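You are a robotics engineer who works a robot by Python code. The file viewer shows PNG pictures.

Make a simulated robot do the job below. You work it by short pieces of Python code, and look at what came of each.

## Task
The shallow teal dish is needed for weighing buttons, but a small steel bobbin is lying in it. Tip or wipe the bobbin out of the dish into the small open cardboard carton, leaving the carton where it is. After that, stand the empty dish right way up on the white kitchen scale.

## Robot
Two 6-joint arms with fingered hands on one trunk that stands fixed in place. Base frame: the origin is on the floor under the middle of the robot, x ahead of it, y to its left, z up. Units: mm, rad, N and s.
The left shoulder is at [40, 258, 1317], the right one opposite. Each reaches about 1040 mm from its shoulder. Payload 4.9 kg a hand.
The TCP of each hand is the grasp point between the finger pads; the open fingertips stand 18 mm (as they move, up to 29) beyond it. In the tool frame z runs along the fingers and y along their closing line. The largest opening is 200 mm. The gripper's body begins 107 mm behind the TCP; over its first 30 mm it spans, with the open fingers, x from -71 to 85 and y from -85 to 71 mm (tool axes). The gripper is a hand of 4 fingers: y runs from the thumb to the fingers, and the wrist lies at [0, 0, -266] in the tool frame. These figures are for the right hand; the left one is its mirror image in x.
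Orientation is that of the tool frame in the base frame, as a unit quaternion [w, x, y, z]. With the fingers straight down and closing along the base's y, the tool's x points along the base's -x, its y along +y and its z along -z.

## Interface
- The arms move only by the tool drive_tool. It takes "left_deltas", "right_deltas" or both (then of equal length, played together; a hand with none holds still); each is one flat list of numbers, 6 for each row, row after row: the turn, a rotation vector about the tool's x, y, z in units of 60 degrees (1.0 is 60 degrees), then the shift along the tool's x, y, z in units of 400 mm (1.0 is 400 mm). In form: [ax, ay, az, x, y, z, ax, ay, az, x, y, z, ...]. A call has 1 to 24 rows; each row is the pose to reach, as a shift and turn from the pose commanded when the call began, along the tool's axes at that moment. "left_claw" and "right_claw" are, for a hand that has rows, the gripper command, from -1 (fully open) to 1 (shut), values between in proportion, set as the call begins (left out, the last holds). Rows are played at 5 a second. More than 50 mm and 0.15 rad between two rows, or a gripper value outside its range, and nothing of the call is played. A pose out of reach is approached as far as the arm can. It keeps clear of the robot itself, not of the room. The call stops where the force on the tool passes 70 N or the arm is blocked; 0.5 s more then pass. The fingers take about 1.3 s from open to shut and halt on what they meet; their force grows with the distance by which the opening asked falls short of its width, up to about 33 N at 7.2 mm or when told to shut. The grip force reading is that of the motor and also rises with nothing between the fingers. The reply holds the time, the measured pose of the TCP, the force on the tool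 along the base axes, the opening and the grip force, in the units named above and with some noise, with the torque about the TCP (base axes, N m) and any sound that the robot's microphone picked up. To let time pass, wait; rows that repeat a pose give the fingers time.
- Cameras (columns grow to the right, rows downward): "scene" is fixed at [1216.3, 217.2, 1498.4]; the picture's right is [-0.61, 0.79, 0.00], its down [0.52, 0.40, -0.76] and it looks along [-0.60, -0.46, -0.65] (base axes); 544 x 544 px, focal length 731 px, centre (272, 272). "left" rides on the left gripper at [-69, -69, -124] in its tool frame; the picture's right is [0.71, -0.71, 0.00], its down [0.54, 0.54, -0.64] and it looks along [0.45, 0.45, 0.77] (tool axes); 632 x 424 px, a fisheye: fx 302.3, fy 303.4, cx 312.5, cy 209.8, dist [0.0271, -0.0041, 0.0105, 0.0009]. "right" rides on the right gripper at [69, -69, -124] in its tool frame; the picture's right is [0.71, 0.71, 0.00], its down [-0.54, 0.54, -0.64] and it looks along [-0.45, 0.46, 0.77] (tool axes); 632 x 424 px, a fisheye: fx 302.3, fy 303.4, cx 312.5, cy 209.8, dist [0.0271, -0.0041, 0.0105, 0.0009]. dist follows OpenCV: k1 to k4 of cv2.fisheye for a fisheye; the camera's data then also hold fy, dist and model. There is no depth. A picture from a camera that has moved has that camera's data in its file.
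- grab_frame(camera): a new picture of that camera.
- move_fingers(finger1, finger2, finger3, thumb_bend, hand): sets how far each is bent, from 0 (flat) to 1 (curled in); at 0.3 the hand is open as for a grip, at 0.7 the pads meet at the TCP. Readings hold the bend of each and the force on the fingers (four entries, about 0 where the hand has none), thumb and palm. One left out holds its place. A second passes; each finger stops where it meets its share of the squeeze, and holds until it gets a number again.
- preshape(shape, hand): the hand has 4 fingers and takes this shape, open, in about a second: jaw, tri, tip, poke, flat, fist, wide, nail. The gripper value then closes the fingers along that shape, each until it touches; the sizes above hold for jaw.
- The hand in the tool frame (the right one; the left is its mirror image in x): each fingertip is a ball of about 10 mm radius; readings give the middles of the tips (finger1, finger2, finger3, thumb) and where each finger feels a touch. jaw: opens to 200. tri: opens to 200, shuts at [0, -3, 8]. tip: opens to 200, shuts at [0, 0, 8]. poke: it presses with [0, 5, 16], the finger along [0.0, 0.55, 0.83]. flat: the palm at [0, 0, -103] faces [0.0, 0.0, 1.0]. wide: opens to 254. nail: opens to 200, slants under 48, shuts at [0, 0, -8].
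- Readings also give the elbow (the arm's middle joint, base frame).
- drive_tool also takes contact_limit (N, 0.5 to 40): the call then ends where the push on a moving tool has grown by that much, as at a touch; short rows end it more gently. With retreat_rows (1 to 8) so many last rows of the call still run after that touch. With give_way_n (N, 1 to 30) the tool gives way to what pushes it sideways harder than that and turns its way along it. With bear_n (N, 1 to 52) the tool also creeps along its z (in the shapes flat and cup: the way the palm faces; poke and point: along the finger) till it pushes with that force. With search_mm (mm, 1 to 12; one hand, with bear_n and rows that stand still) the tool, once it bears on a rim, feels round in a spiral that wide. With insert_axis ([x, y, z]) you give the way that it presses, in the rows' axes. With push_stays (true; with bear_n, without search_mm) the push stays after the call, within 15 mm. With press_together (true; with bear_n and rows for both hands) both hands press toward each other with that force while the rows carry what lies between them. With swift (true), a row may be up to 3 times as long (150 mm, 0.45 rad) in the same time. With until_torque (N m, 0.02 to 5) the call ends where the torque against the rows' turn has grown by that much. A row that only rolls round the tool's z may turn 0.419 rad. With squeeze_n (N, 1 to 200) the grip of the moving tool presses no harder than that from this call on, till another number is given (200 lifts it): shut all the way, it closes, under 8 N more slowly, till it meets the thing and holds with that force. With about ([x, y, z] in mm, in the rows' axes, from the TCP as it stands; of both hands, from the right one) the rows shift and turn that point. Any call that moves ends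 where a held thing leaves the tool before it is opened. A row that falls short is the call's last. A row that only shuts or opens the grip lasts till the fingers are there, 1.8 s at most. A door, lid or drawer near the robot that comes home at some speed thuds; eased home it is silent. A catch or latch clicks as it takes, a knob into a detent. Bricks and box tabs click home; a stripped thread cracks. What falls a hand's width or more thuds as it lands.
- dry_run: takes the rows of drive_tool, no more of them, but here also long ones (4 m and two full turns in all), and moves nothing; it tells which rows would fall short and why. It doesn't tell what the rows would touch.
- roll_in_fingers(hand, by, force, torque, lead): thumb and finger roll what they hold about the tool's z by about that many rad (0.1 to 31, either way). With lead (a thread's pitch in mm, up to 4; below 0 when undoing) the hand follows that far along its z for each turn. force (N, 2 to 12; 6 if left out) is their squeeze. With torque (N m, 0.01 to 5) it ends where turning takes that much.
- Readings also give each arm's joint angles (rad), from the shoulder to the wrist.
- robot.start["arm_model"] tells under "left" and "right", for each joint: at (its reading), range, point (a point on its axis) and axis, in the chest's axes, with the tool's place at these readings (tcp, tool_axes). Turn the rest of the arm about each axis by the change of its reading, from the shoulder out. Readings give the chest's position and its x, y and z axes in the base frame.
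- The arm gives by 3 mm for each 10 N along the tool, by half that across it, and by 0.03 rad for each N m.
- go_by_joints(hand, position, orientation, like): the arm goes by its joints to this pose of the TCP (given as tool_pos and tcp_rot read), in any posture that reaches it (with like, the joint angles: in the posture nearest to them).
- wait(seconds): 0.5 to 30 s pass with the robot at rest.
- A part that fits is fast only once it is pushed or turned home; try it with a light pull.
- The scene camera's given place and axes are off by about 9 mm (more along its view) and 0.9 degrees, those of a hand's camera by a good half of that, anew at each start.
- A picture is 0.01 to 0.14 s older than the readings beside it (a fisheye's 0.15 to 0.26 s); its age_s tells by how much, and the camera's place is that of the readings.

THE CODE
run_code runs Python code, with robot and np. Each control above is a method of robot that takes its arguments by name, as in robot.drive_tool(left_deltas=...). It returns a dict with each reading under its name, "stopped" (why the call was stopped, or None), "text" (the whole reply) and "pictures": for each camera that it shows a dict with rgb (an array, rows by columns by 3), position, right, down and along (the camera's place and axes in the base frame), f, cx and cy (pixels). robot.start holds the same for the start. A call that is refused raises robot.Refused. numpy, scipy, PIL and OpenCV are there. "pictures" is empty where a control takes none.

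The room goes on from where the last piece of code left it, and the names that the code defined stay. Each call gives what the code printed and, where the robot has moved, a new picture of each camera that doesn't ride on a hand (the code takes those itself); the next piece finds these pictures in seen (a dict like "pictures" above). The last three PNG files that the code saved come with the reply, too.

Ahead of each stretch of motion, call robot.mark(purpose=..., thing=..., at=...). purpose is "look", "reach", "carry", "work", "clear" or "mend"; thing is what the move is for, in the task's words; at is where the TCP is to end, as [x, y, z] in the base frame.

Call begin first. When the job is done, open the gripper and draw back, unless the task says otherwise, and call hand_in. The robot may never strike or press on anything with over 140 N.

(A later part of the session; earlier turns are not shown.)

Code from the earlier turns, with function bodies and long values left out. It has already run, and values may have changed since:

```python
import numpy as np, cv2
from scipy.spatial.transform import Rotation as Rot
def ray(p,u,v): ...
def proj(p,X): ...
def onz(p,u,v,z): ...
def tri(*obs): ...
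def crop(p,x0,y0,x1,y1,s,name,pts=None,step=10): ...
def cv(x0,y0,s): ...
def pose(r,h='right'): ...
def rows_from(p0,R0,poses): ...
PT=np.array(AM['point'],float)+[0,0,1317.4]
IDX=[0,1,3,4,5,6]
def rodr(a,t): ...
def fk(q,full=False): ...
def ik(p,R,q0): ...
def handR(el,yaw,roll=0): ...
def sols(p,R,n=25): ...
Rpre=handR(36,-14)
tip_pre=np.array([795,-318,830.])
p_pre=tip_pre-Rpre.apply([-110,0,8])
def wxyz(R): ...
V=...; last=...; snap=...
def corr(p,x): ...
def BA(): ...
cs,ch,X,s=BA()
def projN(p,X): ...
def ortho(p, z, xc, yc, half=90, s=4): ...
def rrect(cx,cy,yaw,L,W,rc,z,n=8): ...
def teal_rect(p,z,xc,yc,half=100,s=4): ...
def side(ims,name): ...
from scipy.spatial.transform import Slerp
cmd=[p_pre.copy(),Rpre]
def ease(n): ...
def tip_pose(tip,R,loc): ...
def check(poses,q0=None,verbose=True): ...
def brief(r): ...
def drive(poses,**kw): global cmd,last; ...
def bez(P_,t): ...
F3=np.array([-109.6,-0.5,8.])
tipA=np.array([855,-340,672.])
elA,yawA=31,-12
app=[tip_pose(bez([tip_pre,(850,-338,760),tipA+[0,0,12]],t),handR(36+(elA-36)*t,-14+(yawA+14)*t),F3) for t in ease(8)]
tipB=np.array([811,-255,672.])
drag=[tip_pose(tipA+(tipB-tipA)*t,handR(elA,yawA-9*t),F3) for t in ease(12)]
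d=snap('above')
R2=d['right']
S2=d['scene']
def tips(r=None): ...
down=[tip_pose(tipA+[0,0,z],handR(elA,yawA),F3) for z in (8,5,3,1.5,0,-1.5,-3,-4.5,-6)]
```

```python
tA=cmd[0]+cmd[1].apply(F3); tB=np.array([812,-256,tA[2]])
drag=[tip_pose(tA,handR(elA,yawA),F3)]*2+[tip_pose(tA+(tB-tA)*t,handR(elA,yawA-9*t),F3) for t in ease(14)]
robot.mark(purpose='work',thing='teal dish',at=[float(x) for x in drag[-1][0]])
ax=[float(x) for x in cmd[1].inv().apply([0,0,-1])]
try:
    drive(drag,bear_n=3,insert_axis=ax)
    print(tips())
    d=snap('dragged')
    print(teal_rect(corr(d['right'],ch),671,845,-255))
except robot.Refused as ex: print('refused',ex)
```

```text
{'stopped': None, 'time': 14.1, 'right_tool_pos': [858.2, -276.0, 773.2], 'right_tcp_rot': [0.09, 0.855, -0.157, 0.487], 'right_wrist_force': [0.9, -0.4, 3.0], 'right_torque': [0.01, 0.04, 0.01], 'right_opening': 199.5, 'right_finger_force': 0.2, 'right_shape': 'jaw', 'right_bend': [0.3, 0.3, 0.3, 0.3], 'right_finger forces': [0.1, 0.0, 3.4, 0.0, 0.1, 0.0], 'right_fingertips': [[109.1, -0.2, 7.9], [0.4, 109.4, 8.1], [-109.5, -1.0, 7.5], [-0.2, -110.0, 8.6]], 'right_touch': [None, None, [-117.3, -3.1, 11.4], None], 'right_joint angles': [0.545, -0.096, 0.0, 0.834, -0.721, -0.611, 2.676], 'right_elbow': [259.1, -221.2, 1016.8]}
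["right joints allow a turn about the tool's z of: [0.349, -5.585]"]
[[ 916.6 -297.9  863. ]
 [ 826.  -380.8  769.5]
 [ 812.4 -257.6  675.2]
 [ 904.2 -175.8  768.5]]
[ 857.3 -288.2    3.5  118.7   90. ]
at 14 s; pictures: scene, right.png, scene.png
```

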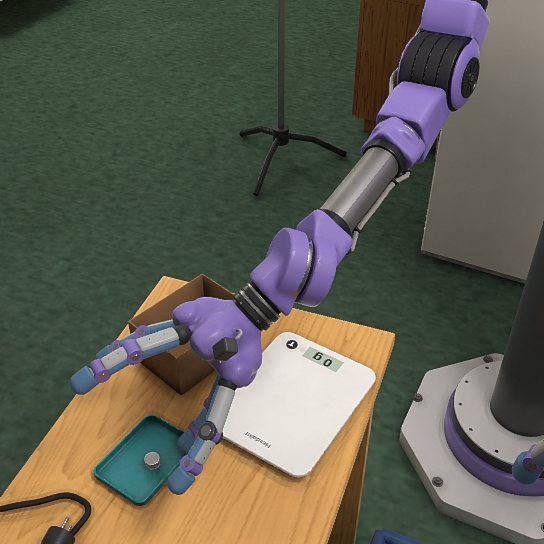

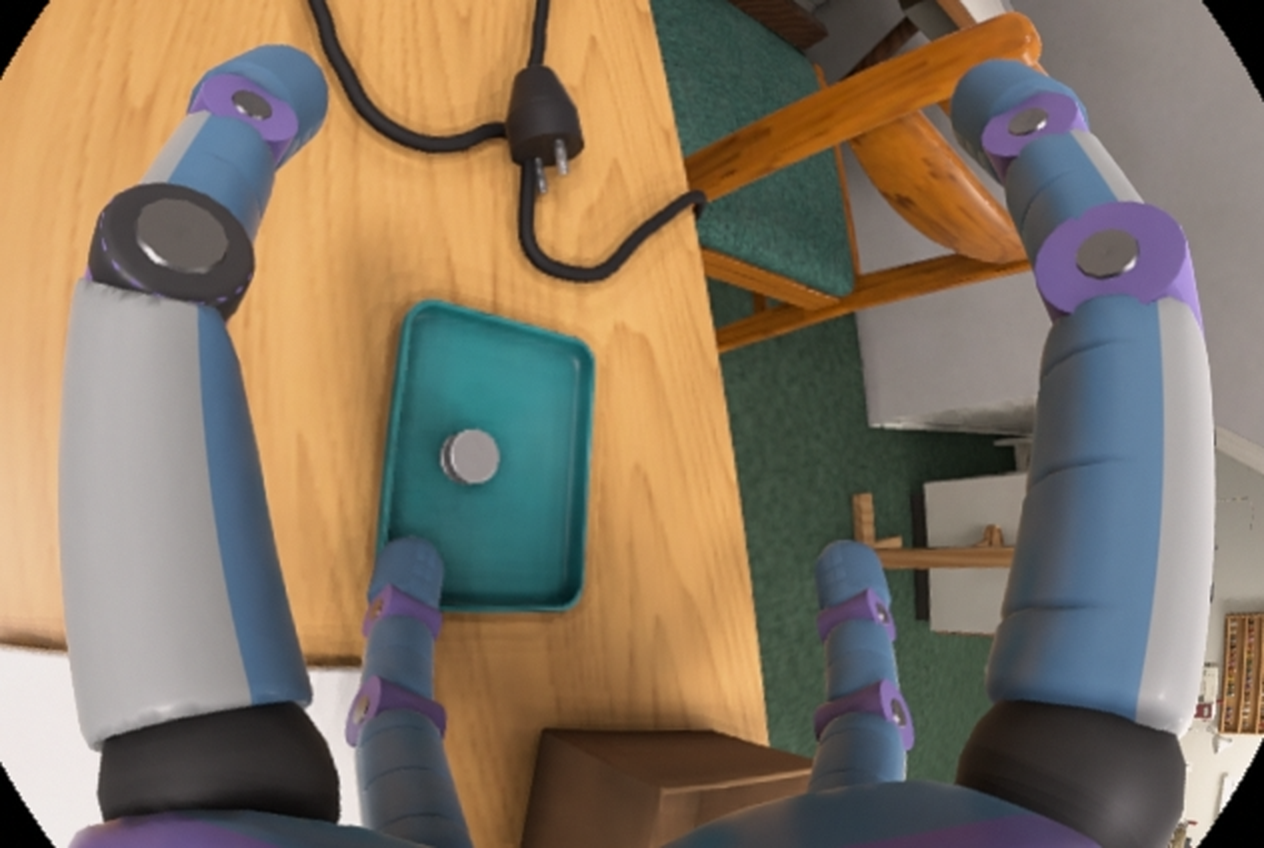

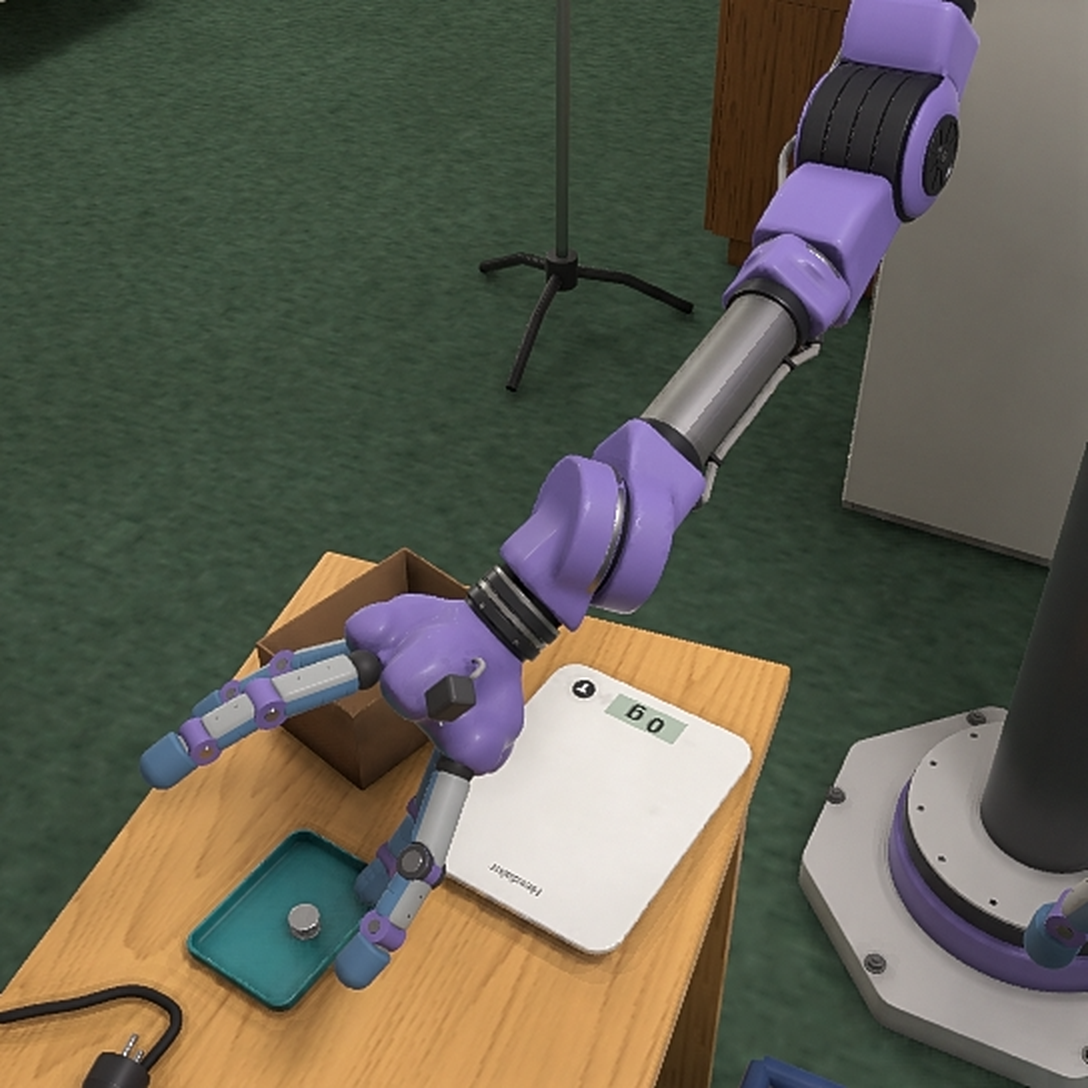

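```python
R3=corr(d['right'],ch)
edge=[onz(R3,*uv,680.5).round(1) for uv in [(5,324),(25,326),(160,333),(176,335)]]
print('scale far edge',edge,'carton corner',onz(R3,330,396,740).round(1))
if max(e[0] for e in edge)<779:
    tA=cmd[0]+cmd[1].apply(F3); tB=tA+[-11,32,0]
    drag=[tip_pose(tA+(tB-tA)*t,cmd[1],F3) for t in ease(7)]
    robot.mark(purpose='work',thing='teal dish',at=[float(x) for x in drag[-1][0]])
    drive(drag,bear_n=2.5,insert_axis=[float(x) for x in cmd[1].inv().apply([0,0,-1])])
    print(tips())
    d=snap('dragged2')
    print(teal_rect(corr(d['right'],ch),671,845,-255))
```

```text
scale far edge [array([ 765.9, -126.3,  680.5]), array([ 767.1, -139.3,  680.5]), array([ 774.6, -227.7,  680.5]), array([ 774.1, -239. ,  680.5])] carton corner [ 744.6 -327.9  740. ]
{'stopped': None, 'time': 15.8, 'right_tool_pos': [847.4, -243.1, 773.6], 'right_tcp_rot': [0.09, 0.855, -0.157, 0.486], 'right_wrist_force': [0.9, -0.7, 0.8], 'right_torque': [-0.04, 0.01, 0.03], 'right_opening': 199.9, 'right_finger_force': 0.0, 'right_shape': 'jaw', 'right_bend': [0.3, 0.3, 0.3, 0.3], 'right_finger forces': [0.0, 0.0, 2.1, 0.1, 0.0, 0.0], 'right_fingertips': [[109.1, -0.2, 7.9], [0.4, 109.4, 8.1], [-110.8, -0.2, 7.7], [-0.2, -110.0, 8.6]], 'right_touch': [None, None, [-117.7, -3.1, 13.0], None], 'right_joint angles': [0.513, -0.148, 0.0, 0.876, -0.768, -0.649, 2.705], 'right_elbow': [252.7, -198.4, 1011.4]}
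["right joints allow a turn about the tool's z of: [0.175, -5.585]"]
[[ 906.  -265.1  863.3]
 [ 815.2 -347.9  769.9]
 [ 800.7 -225.2  674.4]
 [ 893.4 -142.9  768.9]]
[ 843.3 -259.2   -1.1  117.8   89.3]
at 16 s; pictures: scene, right.png, scene.png
```

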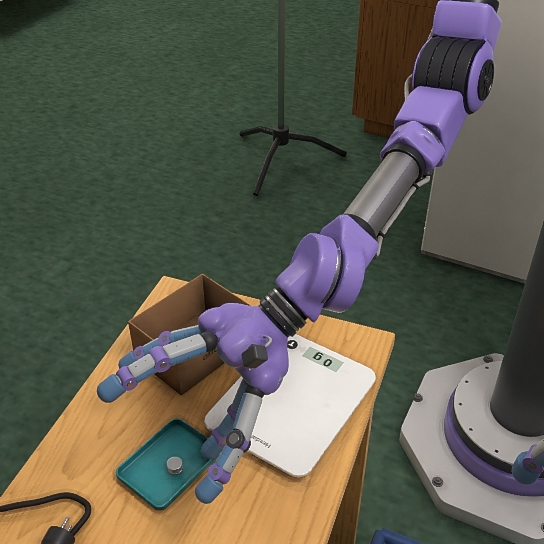

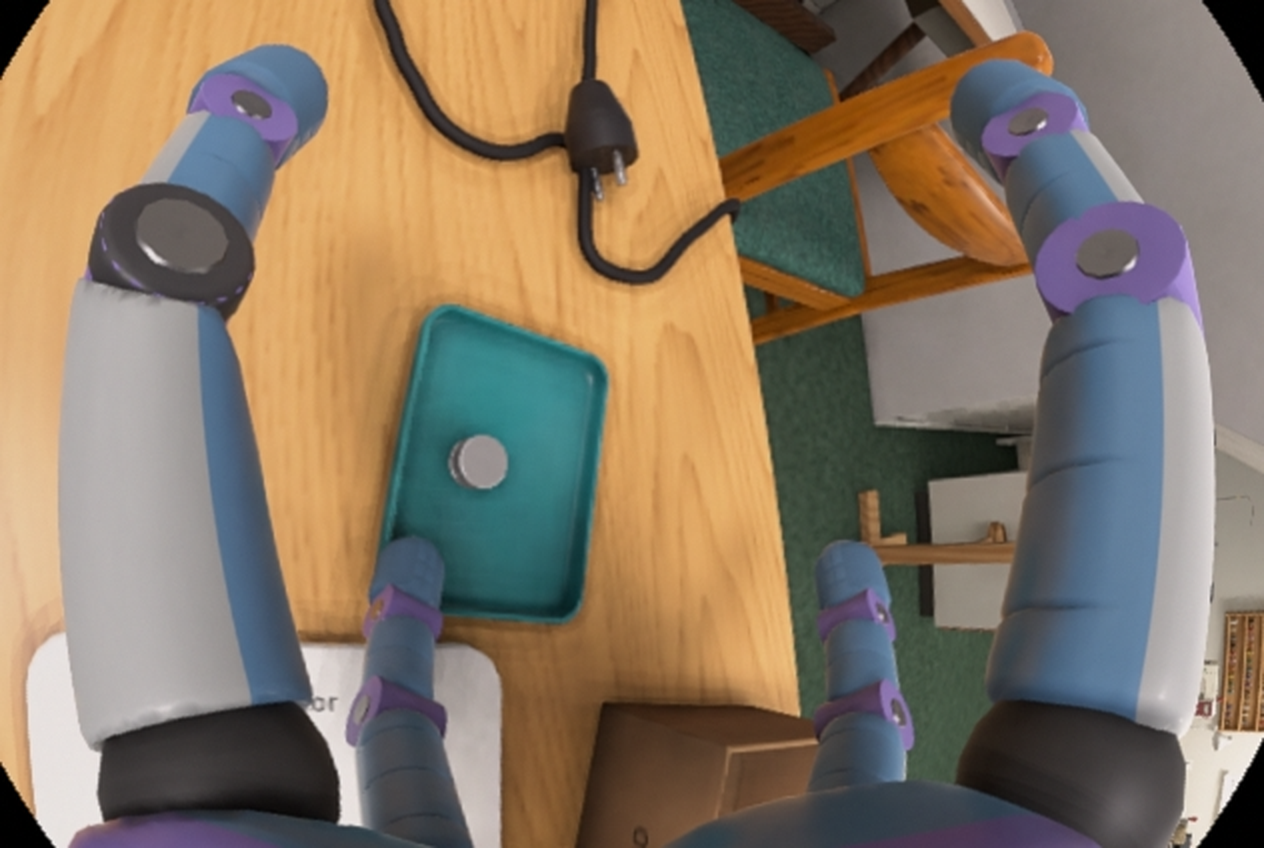

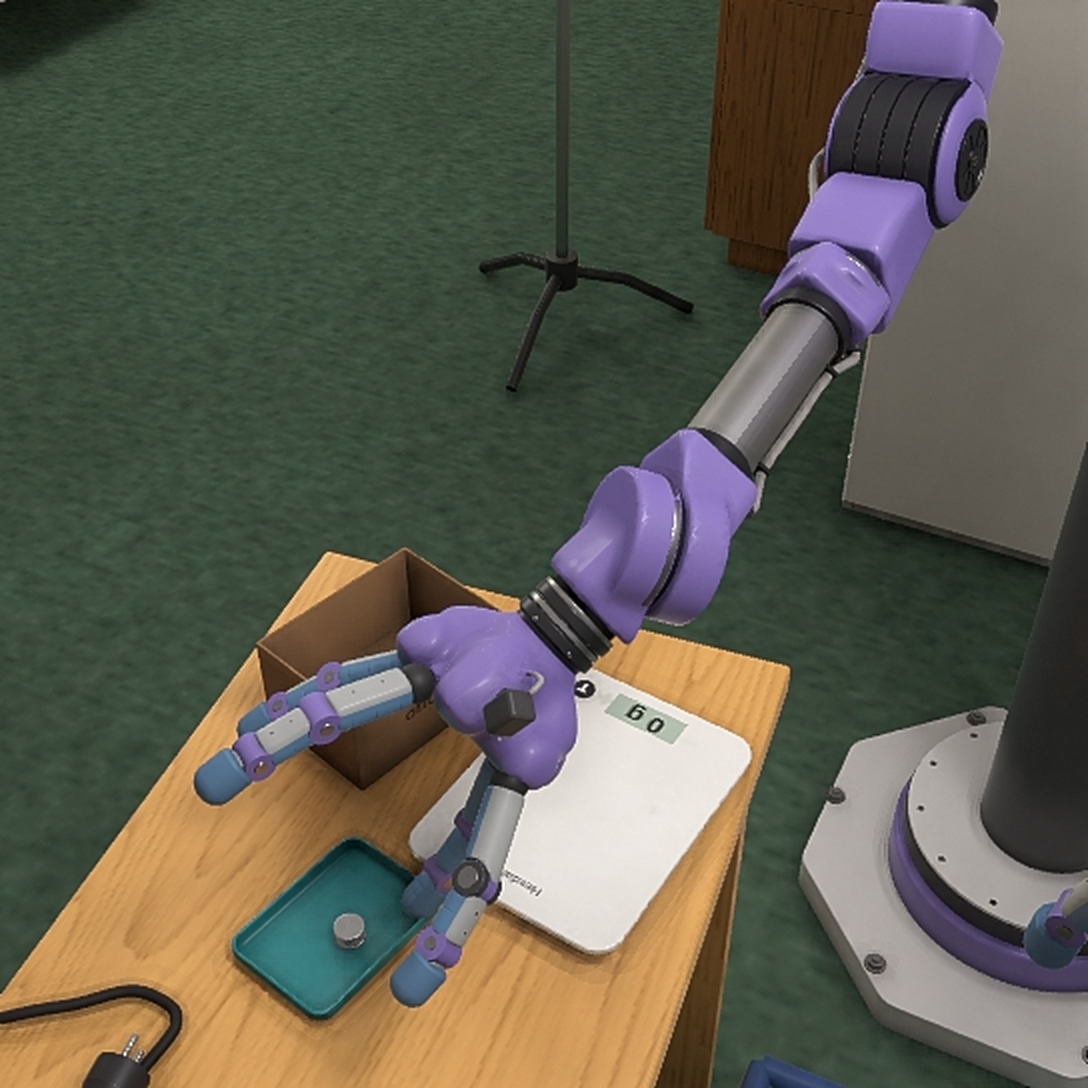

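```python
tA=cmd[0]+cmd[1].apply(F3)
Rg=handR(57,-1)
sl=Slerp([0,1],Rot.concatenate([cmd[1],Rg]))
up=[tip_pose(bez([tA,tA+[4,-3,38],(775,-245,716),(735,-257,712)],t),sl(t**1.5),F3) for t in ease(10)]
check(up)
for p,R in up: print((p+R.apply(F3)).round(),end=' ')
dr=robot.dry_run(right_deltas=rows_from(*cmd,up))['text']; print(dr)
if dr.startswith('every row'):
    robot.mark(purpose='reach',thing='teal dish',at=[828.,-259.,689.])
    r=drive(up)
    if not r['stopped']:
        last=robot.move_fingers(hand='right',finger1=0.56,finger2=0.475,thumb_bend=0.475,finger3=0.8); brief(last)
    print(tips())
    d=snap('prepinch')
    print(teal_rect(corr(d['right'],ch),671,845,-255),teal_rect(corr(d['scene'],cs),671,845,-255))
```

```text
[ 848. -243.  776.] step 2.7 0.002 d 726.0 [ 0.51 -0.15  0.88 -0.76 -0.65  2.69] 0.0
[ 849. -244.  783.] step 6.8 0.015 d 722.0 [ 0.51 -0.14  0.91 -0.69 -0.67  2.63] 0.0
[ 850. -246.  791.] step 8.1 0.037 d 716.0 [ 0.51 -0.14  0.95 -0.57 -0.71  2.52] 0.0
[ 850. -249.  797.] step 6.5 0.063 d 710.0 [ 0.52 -0.12  0.99 -0.4  -0.77  2.38] 0.0
[ 848. -252.  798.] step 4.7 0.086 d 705.0 [ 0.52 -0.1   1.02 -0.22 -0.85  2.24] 0.0
[ 842. -255.  796.] step 6.5 0.101 d 703.0 [ 0.54 -0.07  1.03 -0.04 -0.94  2.12] 0.0
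[ 836. -258.  791.] step 8.8 0.102 d 704.0 [ 0.56 -0.04  1.02  0.11 -1.04  2.03] 0.0
[ 829. -259.  785.] step 9.1 0.087 d 707.0 [ 0.58 -0.02  1.    0.22 -1.11  1.97] 0.0
[ 824. -259.  780.] step 6.7 0.059 d 711.0 [ 0.6  -0.01  0.98  0.29 -1.16  1.93] 0.0
[ 823. -259.  778.] step 2.5 0.021 d 712.0 [ 0.61 -0.    0.98  0.31 -1.18  1.92] 0.0
[ 802. -225.  678.] [ 802. -226.  685.] [ 800. -229.  695.] [ 794. -233.  703.] [ 785. -238.  709.] [ 772. -244.  713.] [ 758. -249.  713.] [ 746. -253.  713.] [ 738. -256.  712.] [ 735. -257.  712.] every row is in reach
right fingertips at the last pose, as now bent (base frame): [[917.0, -261.0, 831.0], [824.0, -368.0, 771.0], [733.0, -257.0, 711.0], [828.0, -149.0, 772.0]]
{'stopped': None, 'time': 18.1, 'right_tool_pos': [821.6, -259.5, 777.1], 'right_tcp_rot': [0.003, 0.958, -0.009, 0.287], 'right_wrist_force': [-0.1, 0.0, 0.4], 'right_torque': [0.03, -0.02, 0.03], 'right_opening': 199.9, 'right_finger_force': 0.1, 'right_shape': 'jaw', 'right_bend': [0.3, 0.3, 0.3, 0.3], 'right_finger forces': [0.1, 0.0, 0.1, 0.0, 0.0, 0.1], 'right_fingertips': [[109.1, -0.2, 7.9], [0.4, 109.4, 8.1], [-110.3, 0.1, 8.3], [-0.2, -110.0, 8.6]], 'right_joint angles': [0.599, -0.002, 0.0, 0.99, 0.309, -1.18, 1.916], 'right_elbow': [275.7, -258.6, 1028.7]}
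["right joints allow a turn about the tool's z of: [1.047, -4.887]"]
{'stopped': None, 'time': 19.4, 'right_tool_pos': [821.6, -259.2, 776.9], 'right_tcp_rot': [0.002, 0.958, -0.009, 0.287], 'right_wrist_force': [1.0, 0.6, -0.2], 'right_mean force': [-0.22, 0.18, 0.02], 'right_torque': [0.01, 0.0, -0.02], 'right_opening': 81.0, 'right_finger_force': 0.0, 'right_shape': 'fingers', 'right_bend': [0.5, 0.41, 0.52, 0.47], 'right_finger forces': [0.0, 0.0, 0.0, 0.0, 0.1, 0.0], 'right_fingertips': [[55.7, 0.3, 14.2], [-0.3, 80.2, 11.8], [-51.5, -0.2, 13.4], [-0.3, -77.6, 11.3]], 'right_joint angles': [0.599, -0.002, 0.0, 0.988, 0.311, -1.18, 1.918], 'right_elbow': [275.7, -258.6, 1028.7]}
[]
[[ 875.9 -260.5  795.7]
 [ 826.4 -339.5  766.8]
 [ 786.  -258.3  737.4]
 [ 829.  -181.7  767.4]]
[ 842.1 -260.4   -1.6  118.8   89.3] [ 837.4 -256.1   -1.2  129.7   91.5]
at 19 s; pictures: scene, right.png, scene.png
```

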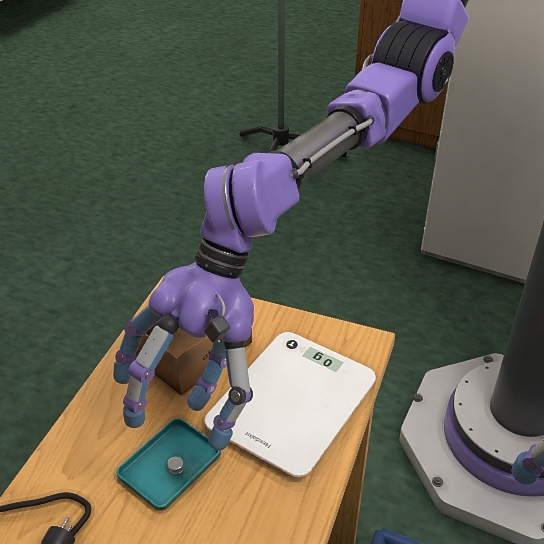

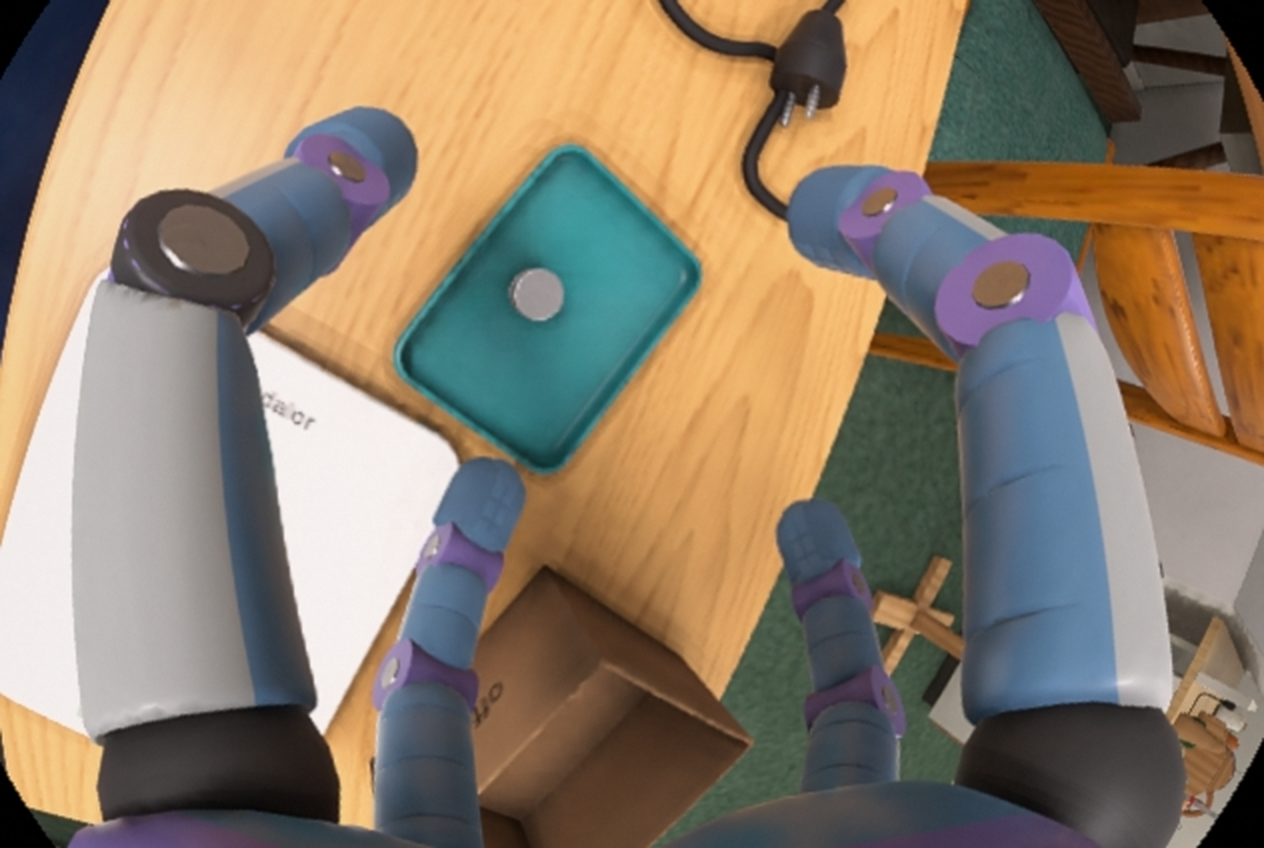

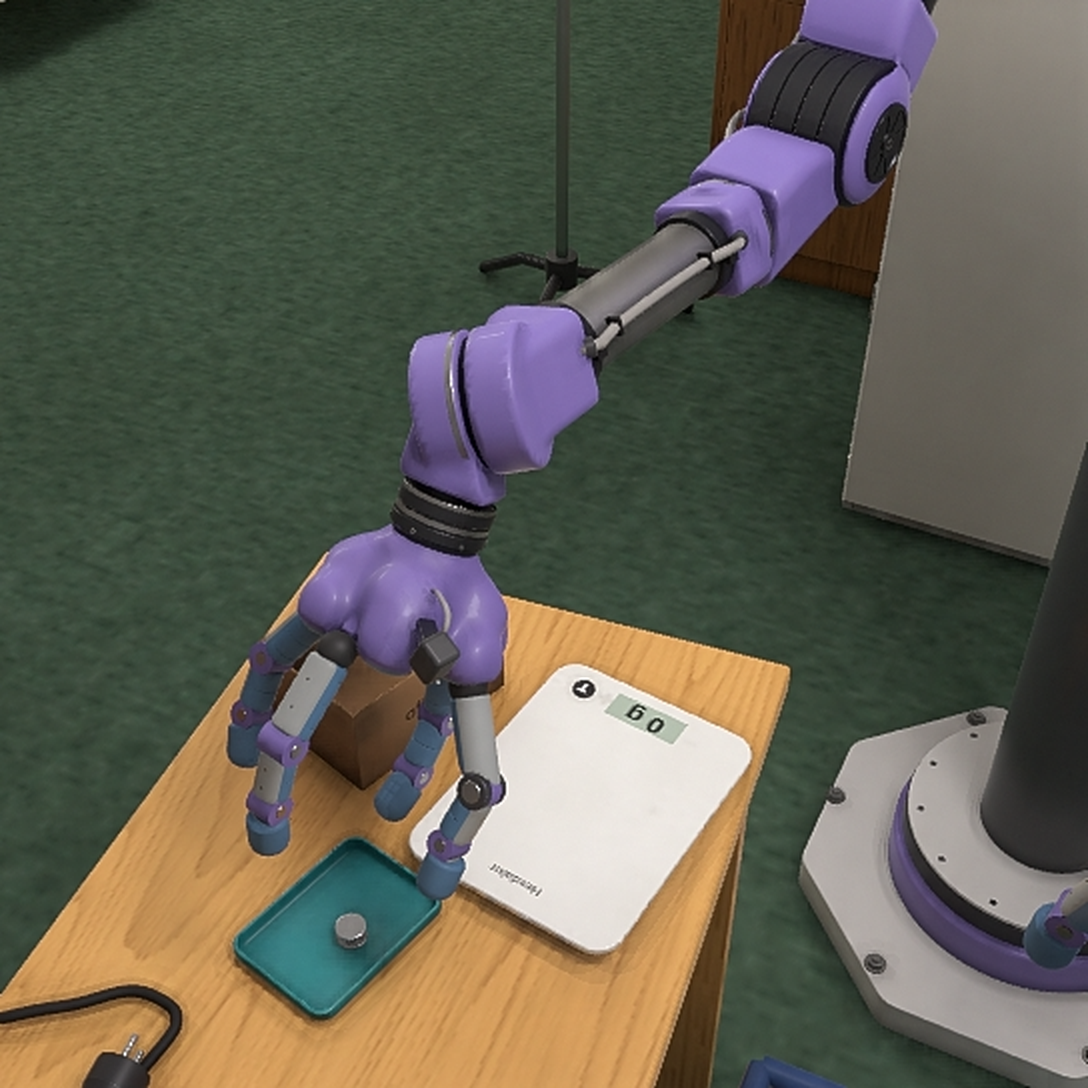

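```python
last=robot.wait(seconds=0.5); brief(last); d=snap('prepinch2')
```

```text
{'stopped': None, 'time': 19.9, 'right_tool_pos': [821.6, -259.2, 776.8], 'right_tcp_rot': [0.002, 0.958, -0.009, 0.287], 'right_wrist_force': [-0.2, 0.1, 1.1], 'right_mean force': [0.18, -0.2, 0.23], 'right_torque': [0.0, 0.01, 0.01], 'right_opening': 67.5, 'right_finger_force': 0.0, 'right_shape': 'fingers', 'right_bend': [0.54, 0.45, 0.65, 0.47], 'right_finger forces': [0.0, 0.0, 0.1, 0.1, 0.1, 0.0], 'right_fingertips': [[48.7, -0.5, 10.5], [-0.3, 71.3, 9.1], [-23.8, -0.2, 5.5], [0.2, -66.4, 7.6]], 'right_joint angles': [0.599, -0.002, 0.0, 0.988, 0.311, -1.18, 1.918], 'right_elbow': [275.7, -258.6, 1028.7]}
[]
at 20 s; pictures: scene, right.png, scene.png
```

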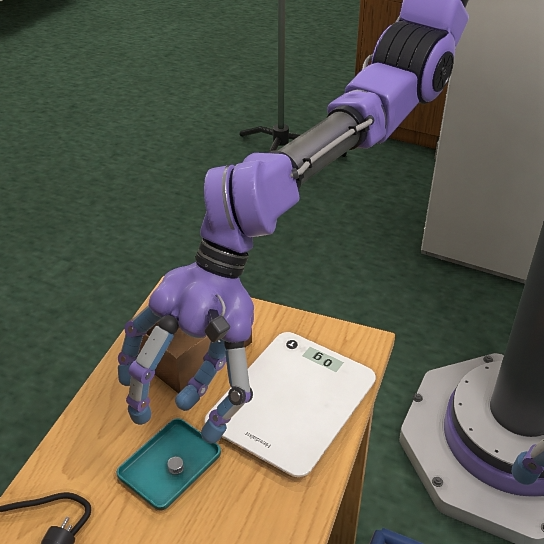

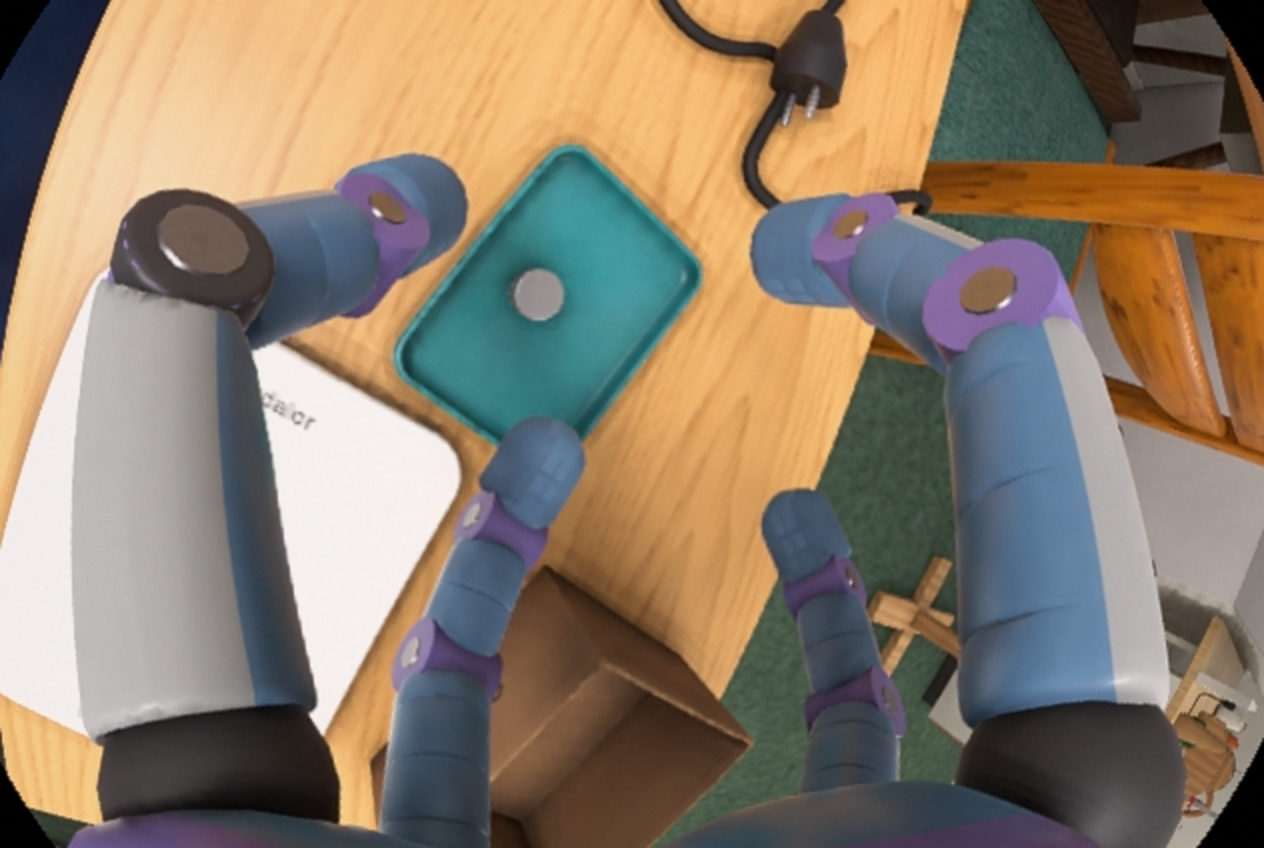

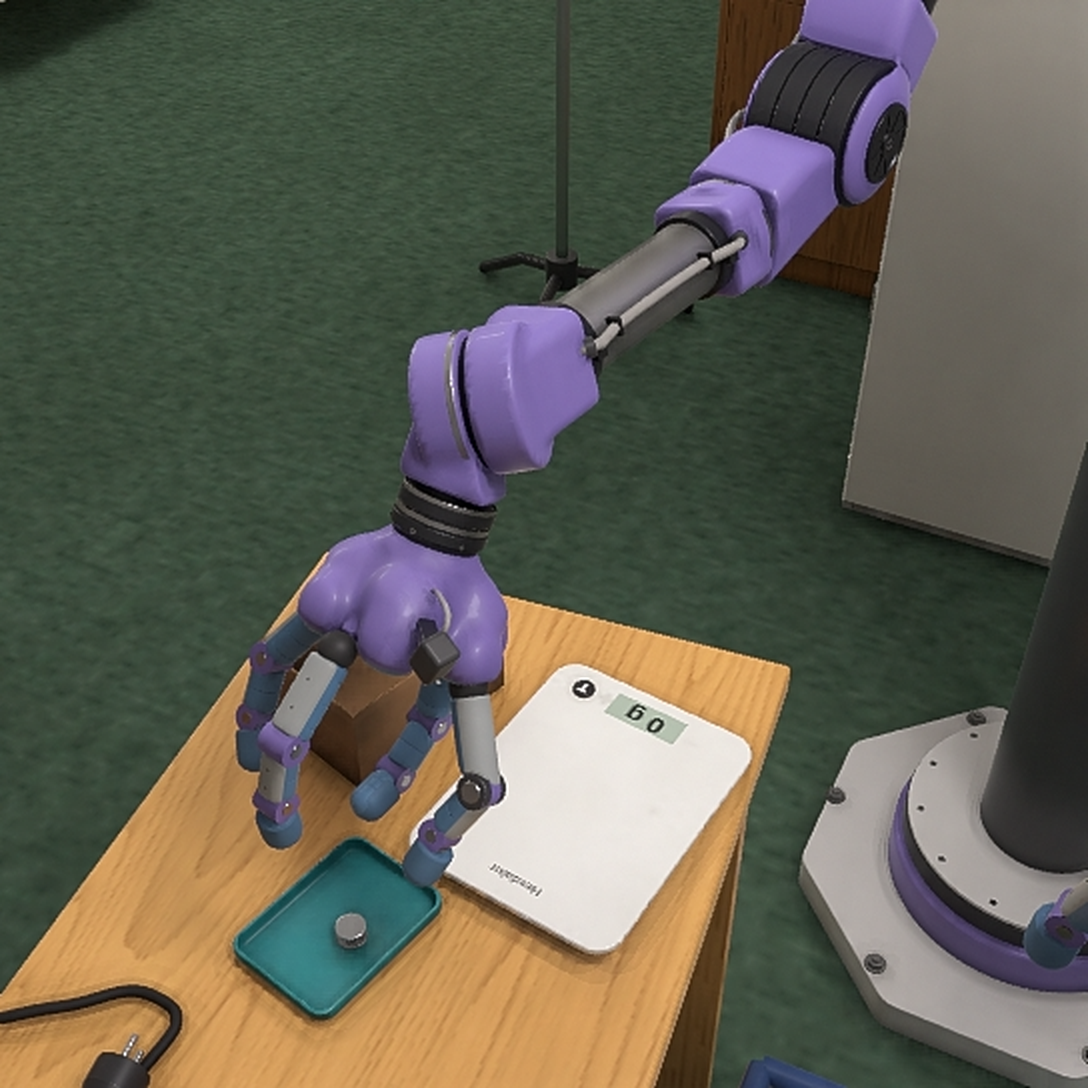

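```python
last=robot.wait(seconds=1.2); brief(last); d=snap('prepinch3')
crop(d['scene'],100,270,280,460,6,'a.png')
```

```text
{'stopped': None, 'time': 21.1, 'right_tool_pos': [821.6, -259.2, 776.9], 'right_tcp_rot': [0.002, 0.958, -0.009, 0.287], 'right_wrist_force': [0.0, 0.8, -0.1], 'right_mean force': [0.2, -0.03, 0.02], 'right_torque': [0.0, 0.01, 0.02], 'right_opening': 65.8, 'right_finger_force': 0.1, 'right_shape': 'fingers', 'right_bend': [0.56, 0.47, 0.8, 0.47], 'right_finger forces': [0.0, 0.0, 0.0, 0.1, 0.0, 0.0], 'right_fingertips': [[45.1, 0.0, 8.5], [-0.6, 67.0, 8.0], [9.8, 0.4, -10.1], [0.2, -66.4, 7.6]], 'right_joint angles': [0.599, -0.002, 0.0, 0.988, 0.311, -1.18, 1.918], 'right_elbow': [275.7, -258.6, 1028.7]}
[]
at 21 s; pictures: scene, right.png, scene.png, a.png
```

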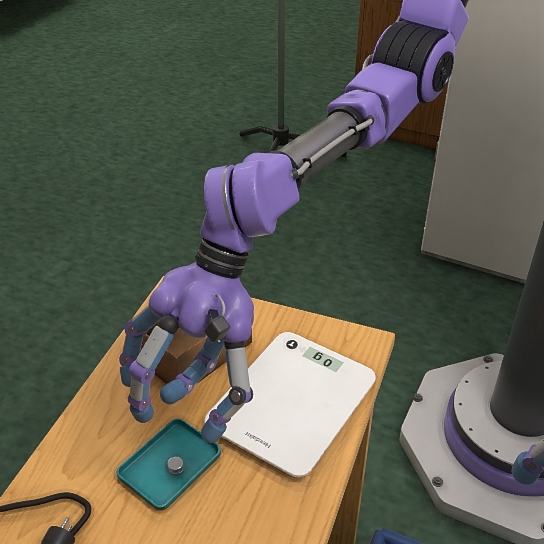

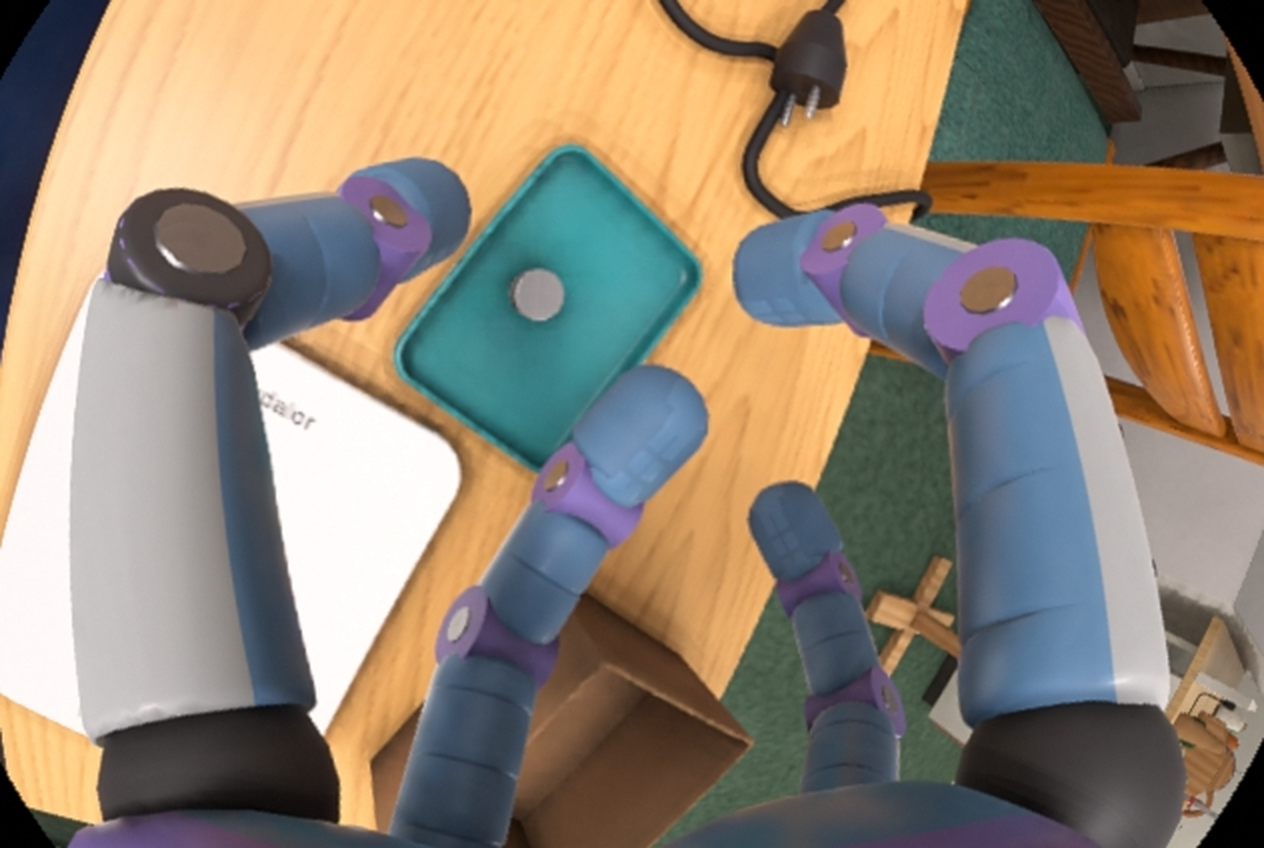

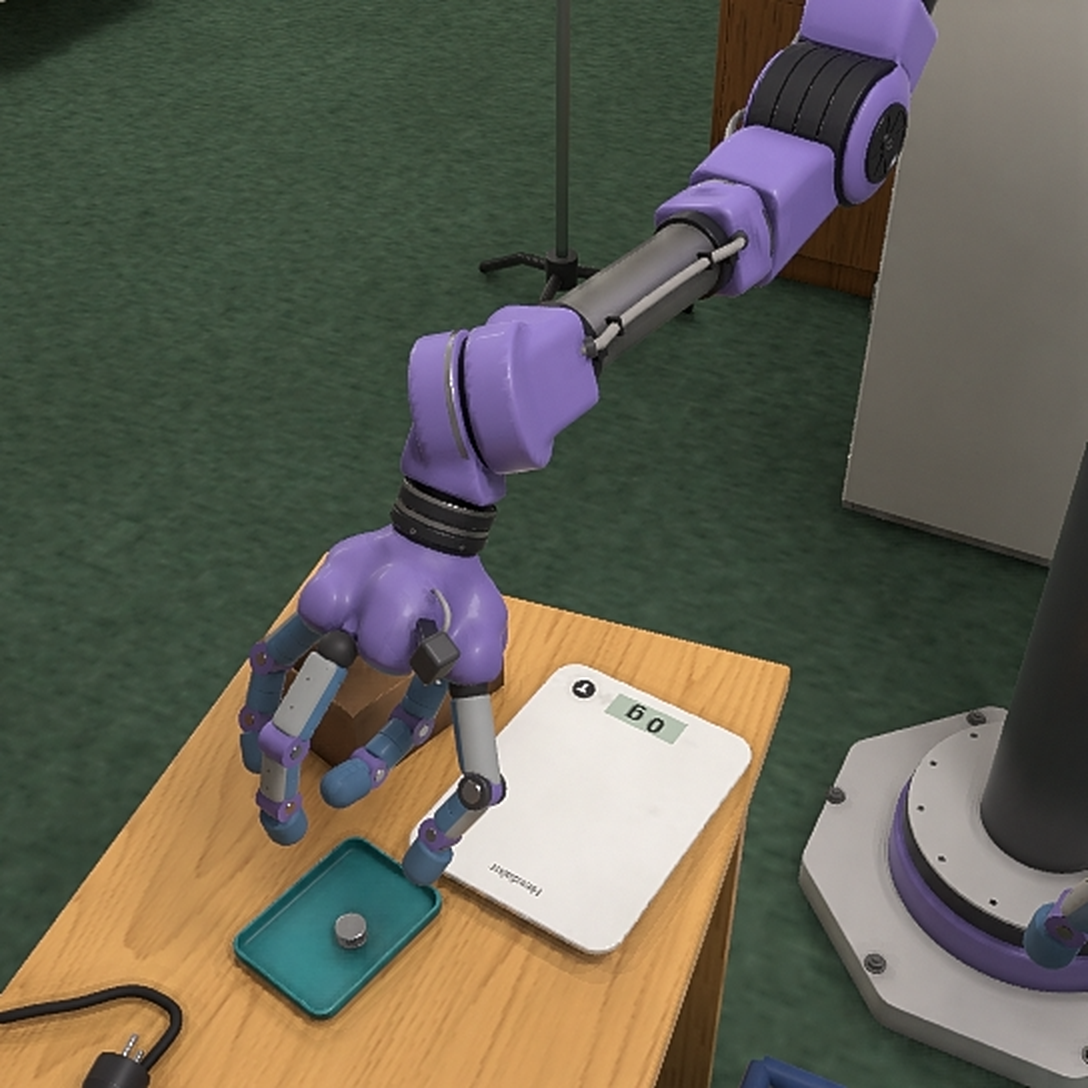

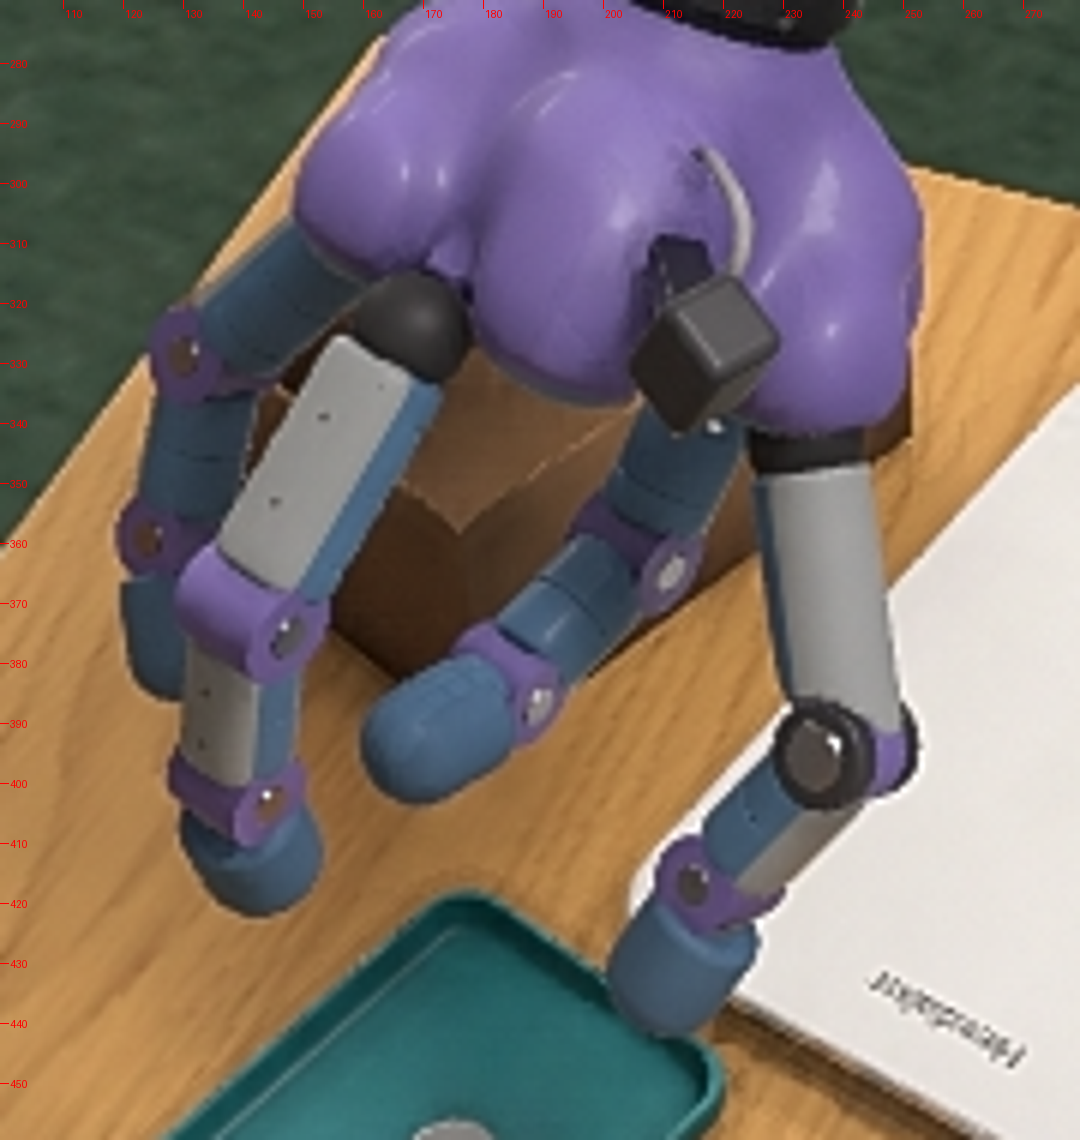

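```python
H=cv(100,270,6); Sn=corr(d['scene'],cs); pn,Rn=pose(last); Rn_c=corr(d['right'],ch)
for nm,uv,uv2 in [('f3 j2',H(672,572),(228.5,311.5)),('f3 j3',H(537,704),(278,237)),('th j2',H(815,755),(99.5,119)),('th j3',H(692,886),(194,105)),('f1 j2',H(288,637),None),('f1 j3',H(267,800),None)]:
    o,dd=ray(Sn,*uv); o=Rn.inv().apply(o-pn); dd=Rn.inv().apply(dd)
    a=(o+dd*(-11-o[1])/dd[1]) if nm[0]=='f' else (o+dd*(12-o[0])/dd[0])
    hgt=Rg.apply(a*[1,0,1]-[0,0,8])
    print(nm,a.round(1),'rel. pinch',hgt.round(1), None if uv2 is None else Rn.inv().apply(tri((Sn,*uv),(Rn_c,*uv2))[0]-pn).round(1))
for z in (669.5,671,672.5): print(z,teal_rect(corr(V[-3]['right'],ch),z,845,-255))
print('bobbin',tri((corr(V[-3]['right'],ch),268.3,146.7),(Sn,175,463.6)))
for s_ in (0,-6,-12):
  for el in (54,57):
    R=handR(el,-1.3); p=np.array([843+s_,-259.7,672])-R.apply([0,0,8])
    print(s_,el,np.linalg.norm(p+R.apply([0,0,-265.7])-PT[1]).round(1),ik(p,R,last['right_joint angles'])[0].round(2))
```

```text
f3 j2 [-45.3 -11.  -47.3] rel. pinch [-68.1   1.2  21.7] [-47.1  -9.3 -46.2]
f3 j3 [-12.6 -11.  -20.4] rel. pinch [-26.    0.5  17. ] [-14.7  -9.1 -19.2]
th j2 [ 12.  -90.5 -56.3] rel. pinch [-25.    0.4  60.5] [ 10.8 -89.2 -55.1]
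th j3 [ 12.  -75.  -18.4] rel. pinch [-4.3  0.1 28.7] [  9.7 -72.8 -16.6]
f1 j2 [ 78.2 -11.  -49.2] rel. pinch [34.4 -0.6 90.6] None
f1 j3 [ 67.3 -11.  -12. ] rel. pinch [45.6 -0.8 53.4] None
669.5 [ 842.3 -260.9   -1.5  119.5   89.9]
671 [ 842.1 -260.4   -1.6  118.8   89.3]
672.5 [ 841.9 -260.    -1.6  118.    88.7]
bobbin (array([ 841.9, -247.7,  672.5]), [1.2, 1.2])
0 54 769.5 [ 0.79 -0.    0.    0.38  0.13 -0.63  1.78]
0 57 775.0 [ 0.92 -0.    0.    0.17  0.12 -0.59  1.77]
-6 54 764.5 [ 0.73 -0.    0.    0.48  0.15 -0.68  1.79]
-6 57 769.9 [ 0.81 -0.    0.    0.37  0.16 -0.7   1.79]
-12 54 759.5 [ 0.69 -0.    0.    0.56  0.16 -0.72  1.8 ]
-12 57 764.9 [ 0.75 -0.    0.    0.47  0.17 -0.76  1.81]
at 21 s; pictures: none, as the robot has not moved
```

```python
PIN=np.array([0,0.3,8.]); elg=56.; yawg=-1.5; Rg=handR(elg,yawg)
gp=np.array([834.2,-260.1,672.])
t0=cmd[0]+cmd[1].apply(PIN); sl=Slerp([0,1],Rot.concatenate([cmd[1],Rg]))
app=[tip_pose(bez([t0,gp+[0,0,50],gp+[0,0,9]],t),sl(t),PIN) for t in ease(7)]
down=[tip_pose(gp+[0,0,z],Rg,PIN) for z in (6,4,2.5,1,0,-1,-2,-3,-4)]
check(app+down)
dr=robot.dry_run(right_deltas=rows_from(*cmd,app+down))['text']; print(dr)
if dr.startswith('every row'):
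    robot.mark(purpose='reach',thing='teal dish',at=[float(x) for x in down[4][0]])
    last=robot.move_fingers(hand='right',finger3=0.9); brief(last)
    drive(app,squeeze_n=16)
    print(tips())
    d=snap('at_dish')
    crop(d['scene'],100,370,280,530,6,'a.png')
```

```text
[ 823. -259.  773.] step 5.0 0.001 d 715.0 [ 0.61 -0.    0.96  0.3  -1.16  1.91] 0.0
[ 825. -259.  760.] step 13.6 0.003 d 722.0 [ 0.62 -0.    0.91  0.28 -1.11  1.9 ] 0.0
[ 827. -259.  741.] step 19.0 0.004 d 732.0 [ 0.64 -0.    0.83  0.26 -1.03  1.88] 0.0
[ 829. -260.  721.] step 20.3 0.004 d 743.0 [ 0.66 -0.    0.73  0.23 -0.95  1.85] 0.0
[ 829. -260.  703.] step 17.5 0.004 d 753.0 [ 0.69 -0.    0.64  0.2  -0.86  1.84] 0.0
[ 830. -260.  692.] step 11.7 0.003 d 759.0 [ 0.72 -0.    0.57  0.18 -0.8   1.82] 0.0
[ 830. -260.  688.] step 4.1 0.001 d 761.0 [ 0.73 -0.    0.54  0.17 -0.78  1.82] 0.0
[ 830. -260.  685.] step 3.0 0.0 d 762.0 [ 0.73 -0.    0.51  0.17 -0.76  1.81] 0.0
[ 830. -260.  683.] step 2.0 0.0 d 764.0 [ 0.74 -0.    0.5   0.16 -0.75  1.81] 0.0
[ 830. -260.  681.] step 1.5 0.0 d 764.0 [ 0.75 -0.    0.48  0.16 -0.74  1.81] 0.0
[ 830. -260.  680.] step 1.5 0.0 d 765.0 [ 0.75 -0.    0.47  0.16 -0.73  1.81] 0.0
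[ 830. -260.  679.] step 1.0 0.0 d 766.0 [ 0.76 -0.    0.46  0.16 -0.72  1.8 ] 0.0
[ 830. -260.  678.] step 1.0 0.0 d 766.0 [ 0.76 -0.    0.45  0.15 -0.72  1.8 ] 0.0
[ 830. -260.  677.] step 1.0 0.0 d 767.0 [ 0.76 -0.    0.44  0.15 -0.71  1.8 ] 0.0
[ 830. -260.  676.] step 1.0 0.0 d 767.0 [ 0.77 -0.    0.43  0.15 -0.7   1.8 ] 0.0
[ 830. -260.  675.] step 1.0 0.0 d 768.0 [ 0.77 -0.    0.42  0.15 -0.69  1.8 ] 0.0
every row is in reach
right fingertips at the last pose, as now bent (base frame): [[871.0, -261.0, 692.0], [832.0, -327.0, 668.0], [832.0, -260.0, 688.0], [836.0, -193.0, 668.0]]
{'stopped': None, 'time': 22.1, 'right_tool_pos': [821.6, -259.2, 776.8], 'right_tcp_rot': [0.002, 0.958, -0.009, 0.287], 'right_wrist_force': [0.3, 0.7, 0.4], 'right_mean force': [-0.1, -0.07, 0.0], 'right_torque': [0.0, -0.01, 0.02], 'right_opening': 65.8, 'right_finger_force': 0.1, 'right_shape': 'fingers', 'right_bend': [0.56, 0.47, 0.89, 0.47], 'right_finger forces': [0.1, 0.0, 0.1, 0.0, 0.0, 0.1], 'right_fingertips': [[45.1, 0.0, 8.5], [-0.6, 67.0, 8.0], [22.7, -1.3, -31.7], [0.2, -66.4, 7.6]], 'right_joint angles': [0.599, -0.002, 0.0, 0.988, 0.311, -1.18, 1.918], 'right_elbow': [275.7, -258.6, 1028.7]}
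[]
{'stopped': None, 'time': 24.0, 'right_tool_pos': [829.6, -261.3, 687.5], 'right_tcp_rot': [0.002, 0.956, -0.014, 0.294], 'right_wrist_force': [0.0, 1.2, 0.6], 'right_torque': [0.05, 0.02, 0.0], 'right_opening': 65.8, 'right_finger_force': 0.1, 'right_shape': 'fingers', 'right_bend': [0.56, 0.47, 0.9, 0.47], 'right_finger forces': [0.0, 0.0, 0.0, 0.0, 0.0, 0.0], 'right_fingertips': [[45.1, 0.0, 8.5], [-0.6, 67.0, 8.0], [22.4, -0.1, -33.4], [0.2, -66.4, 7.6]], 'right_joint angles': [0.714, -0.002, 0.0, 0.559, 0.185, -0.785, 1.817], 'right_elbow': [309.4, -257.4, 1056.0]}
["right joints allow a turn about the tool's z of: [1.047, -4.712]"]
[[ 871.7 -262.6  705.8]
 [ 831.7 -328.4  680.2]
 [ 829.4 -261.4  727.7]
 [ 835.9 -195.   681.6]]
at 24 s; pictures: scene, right.png, scene.png, a.png
```

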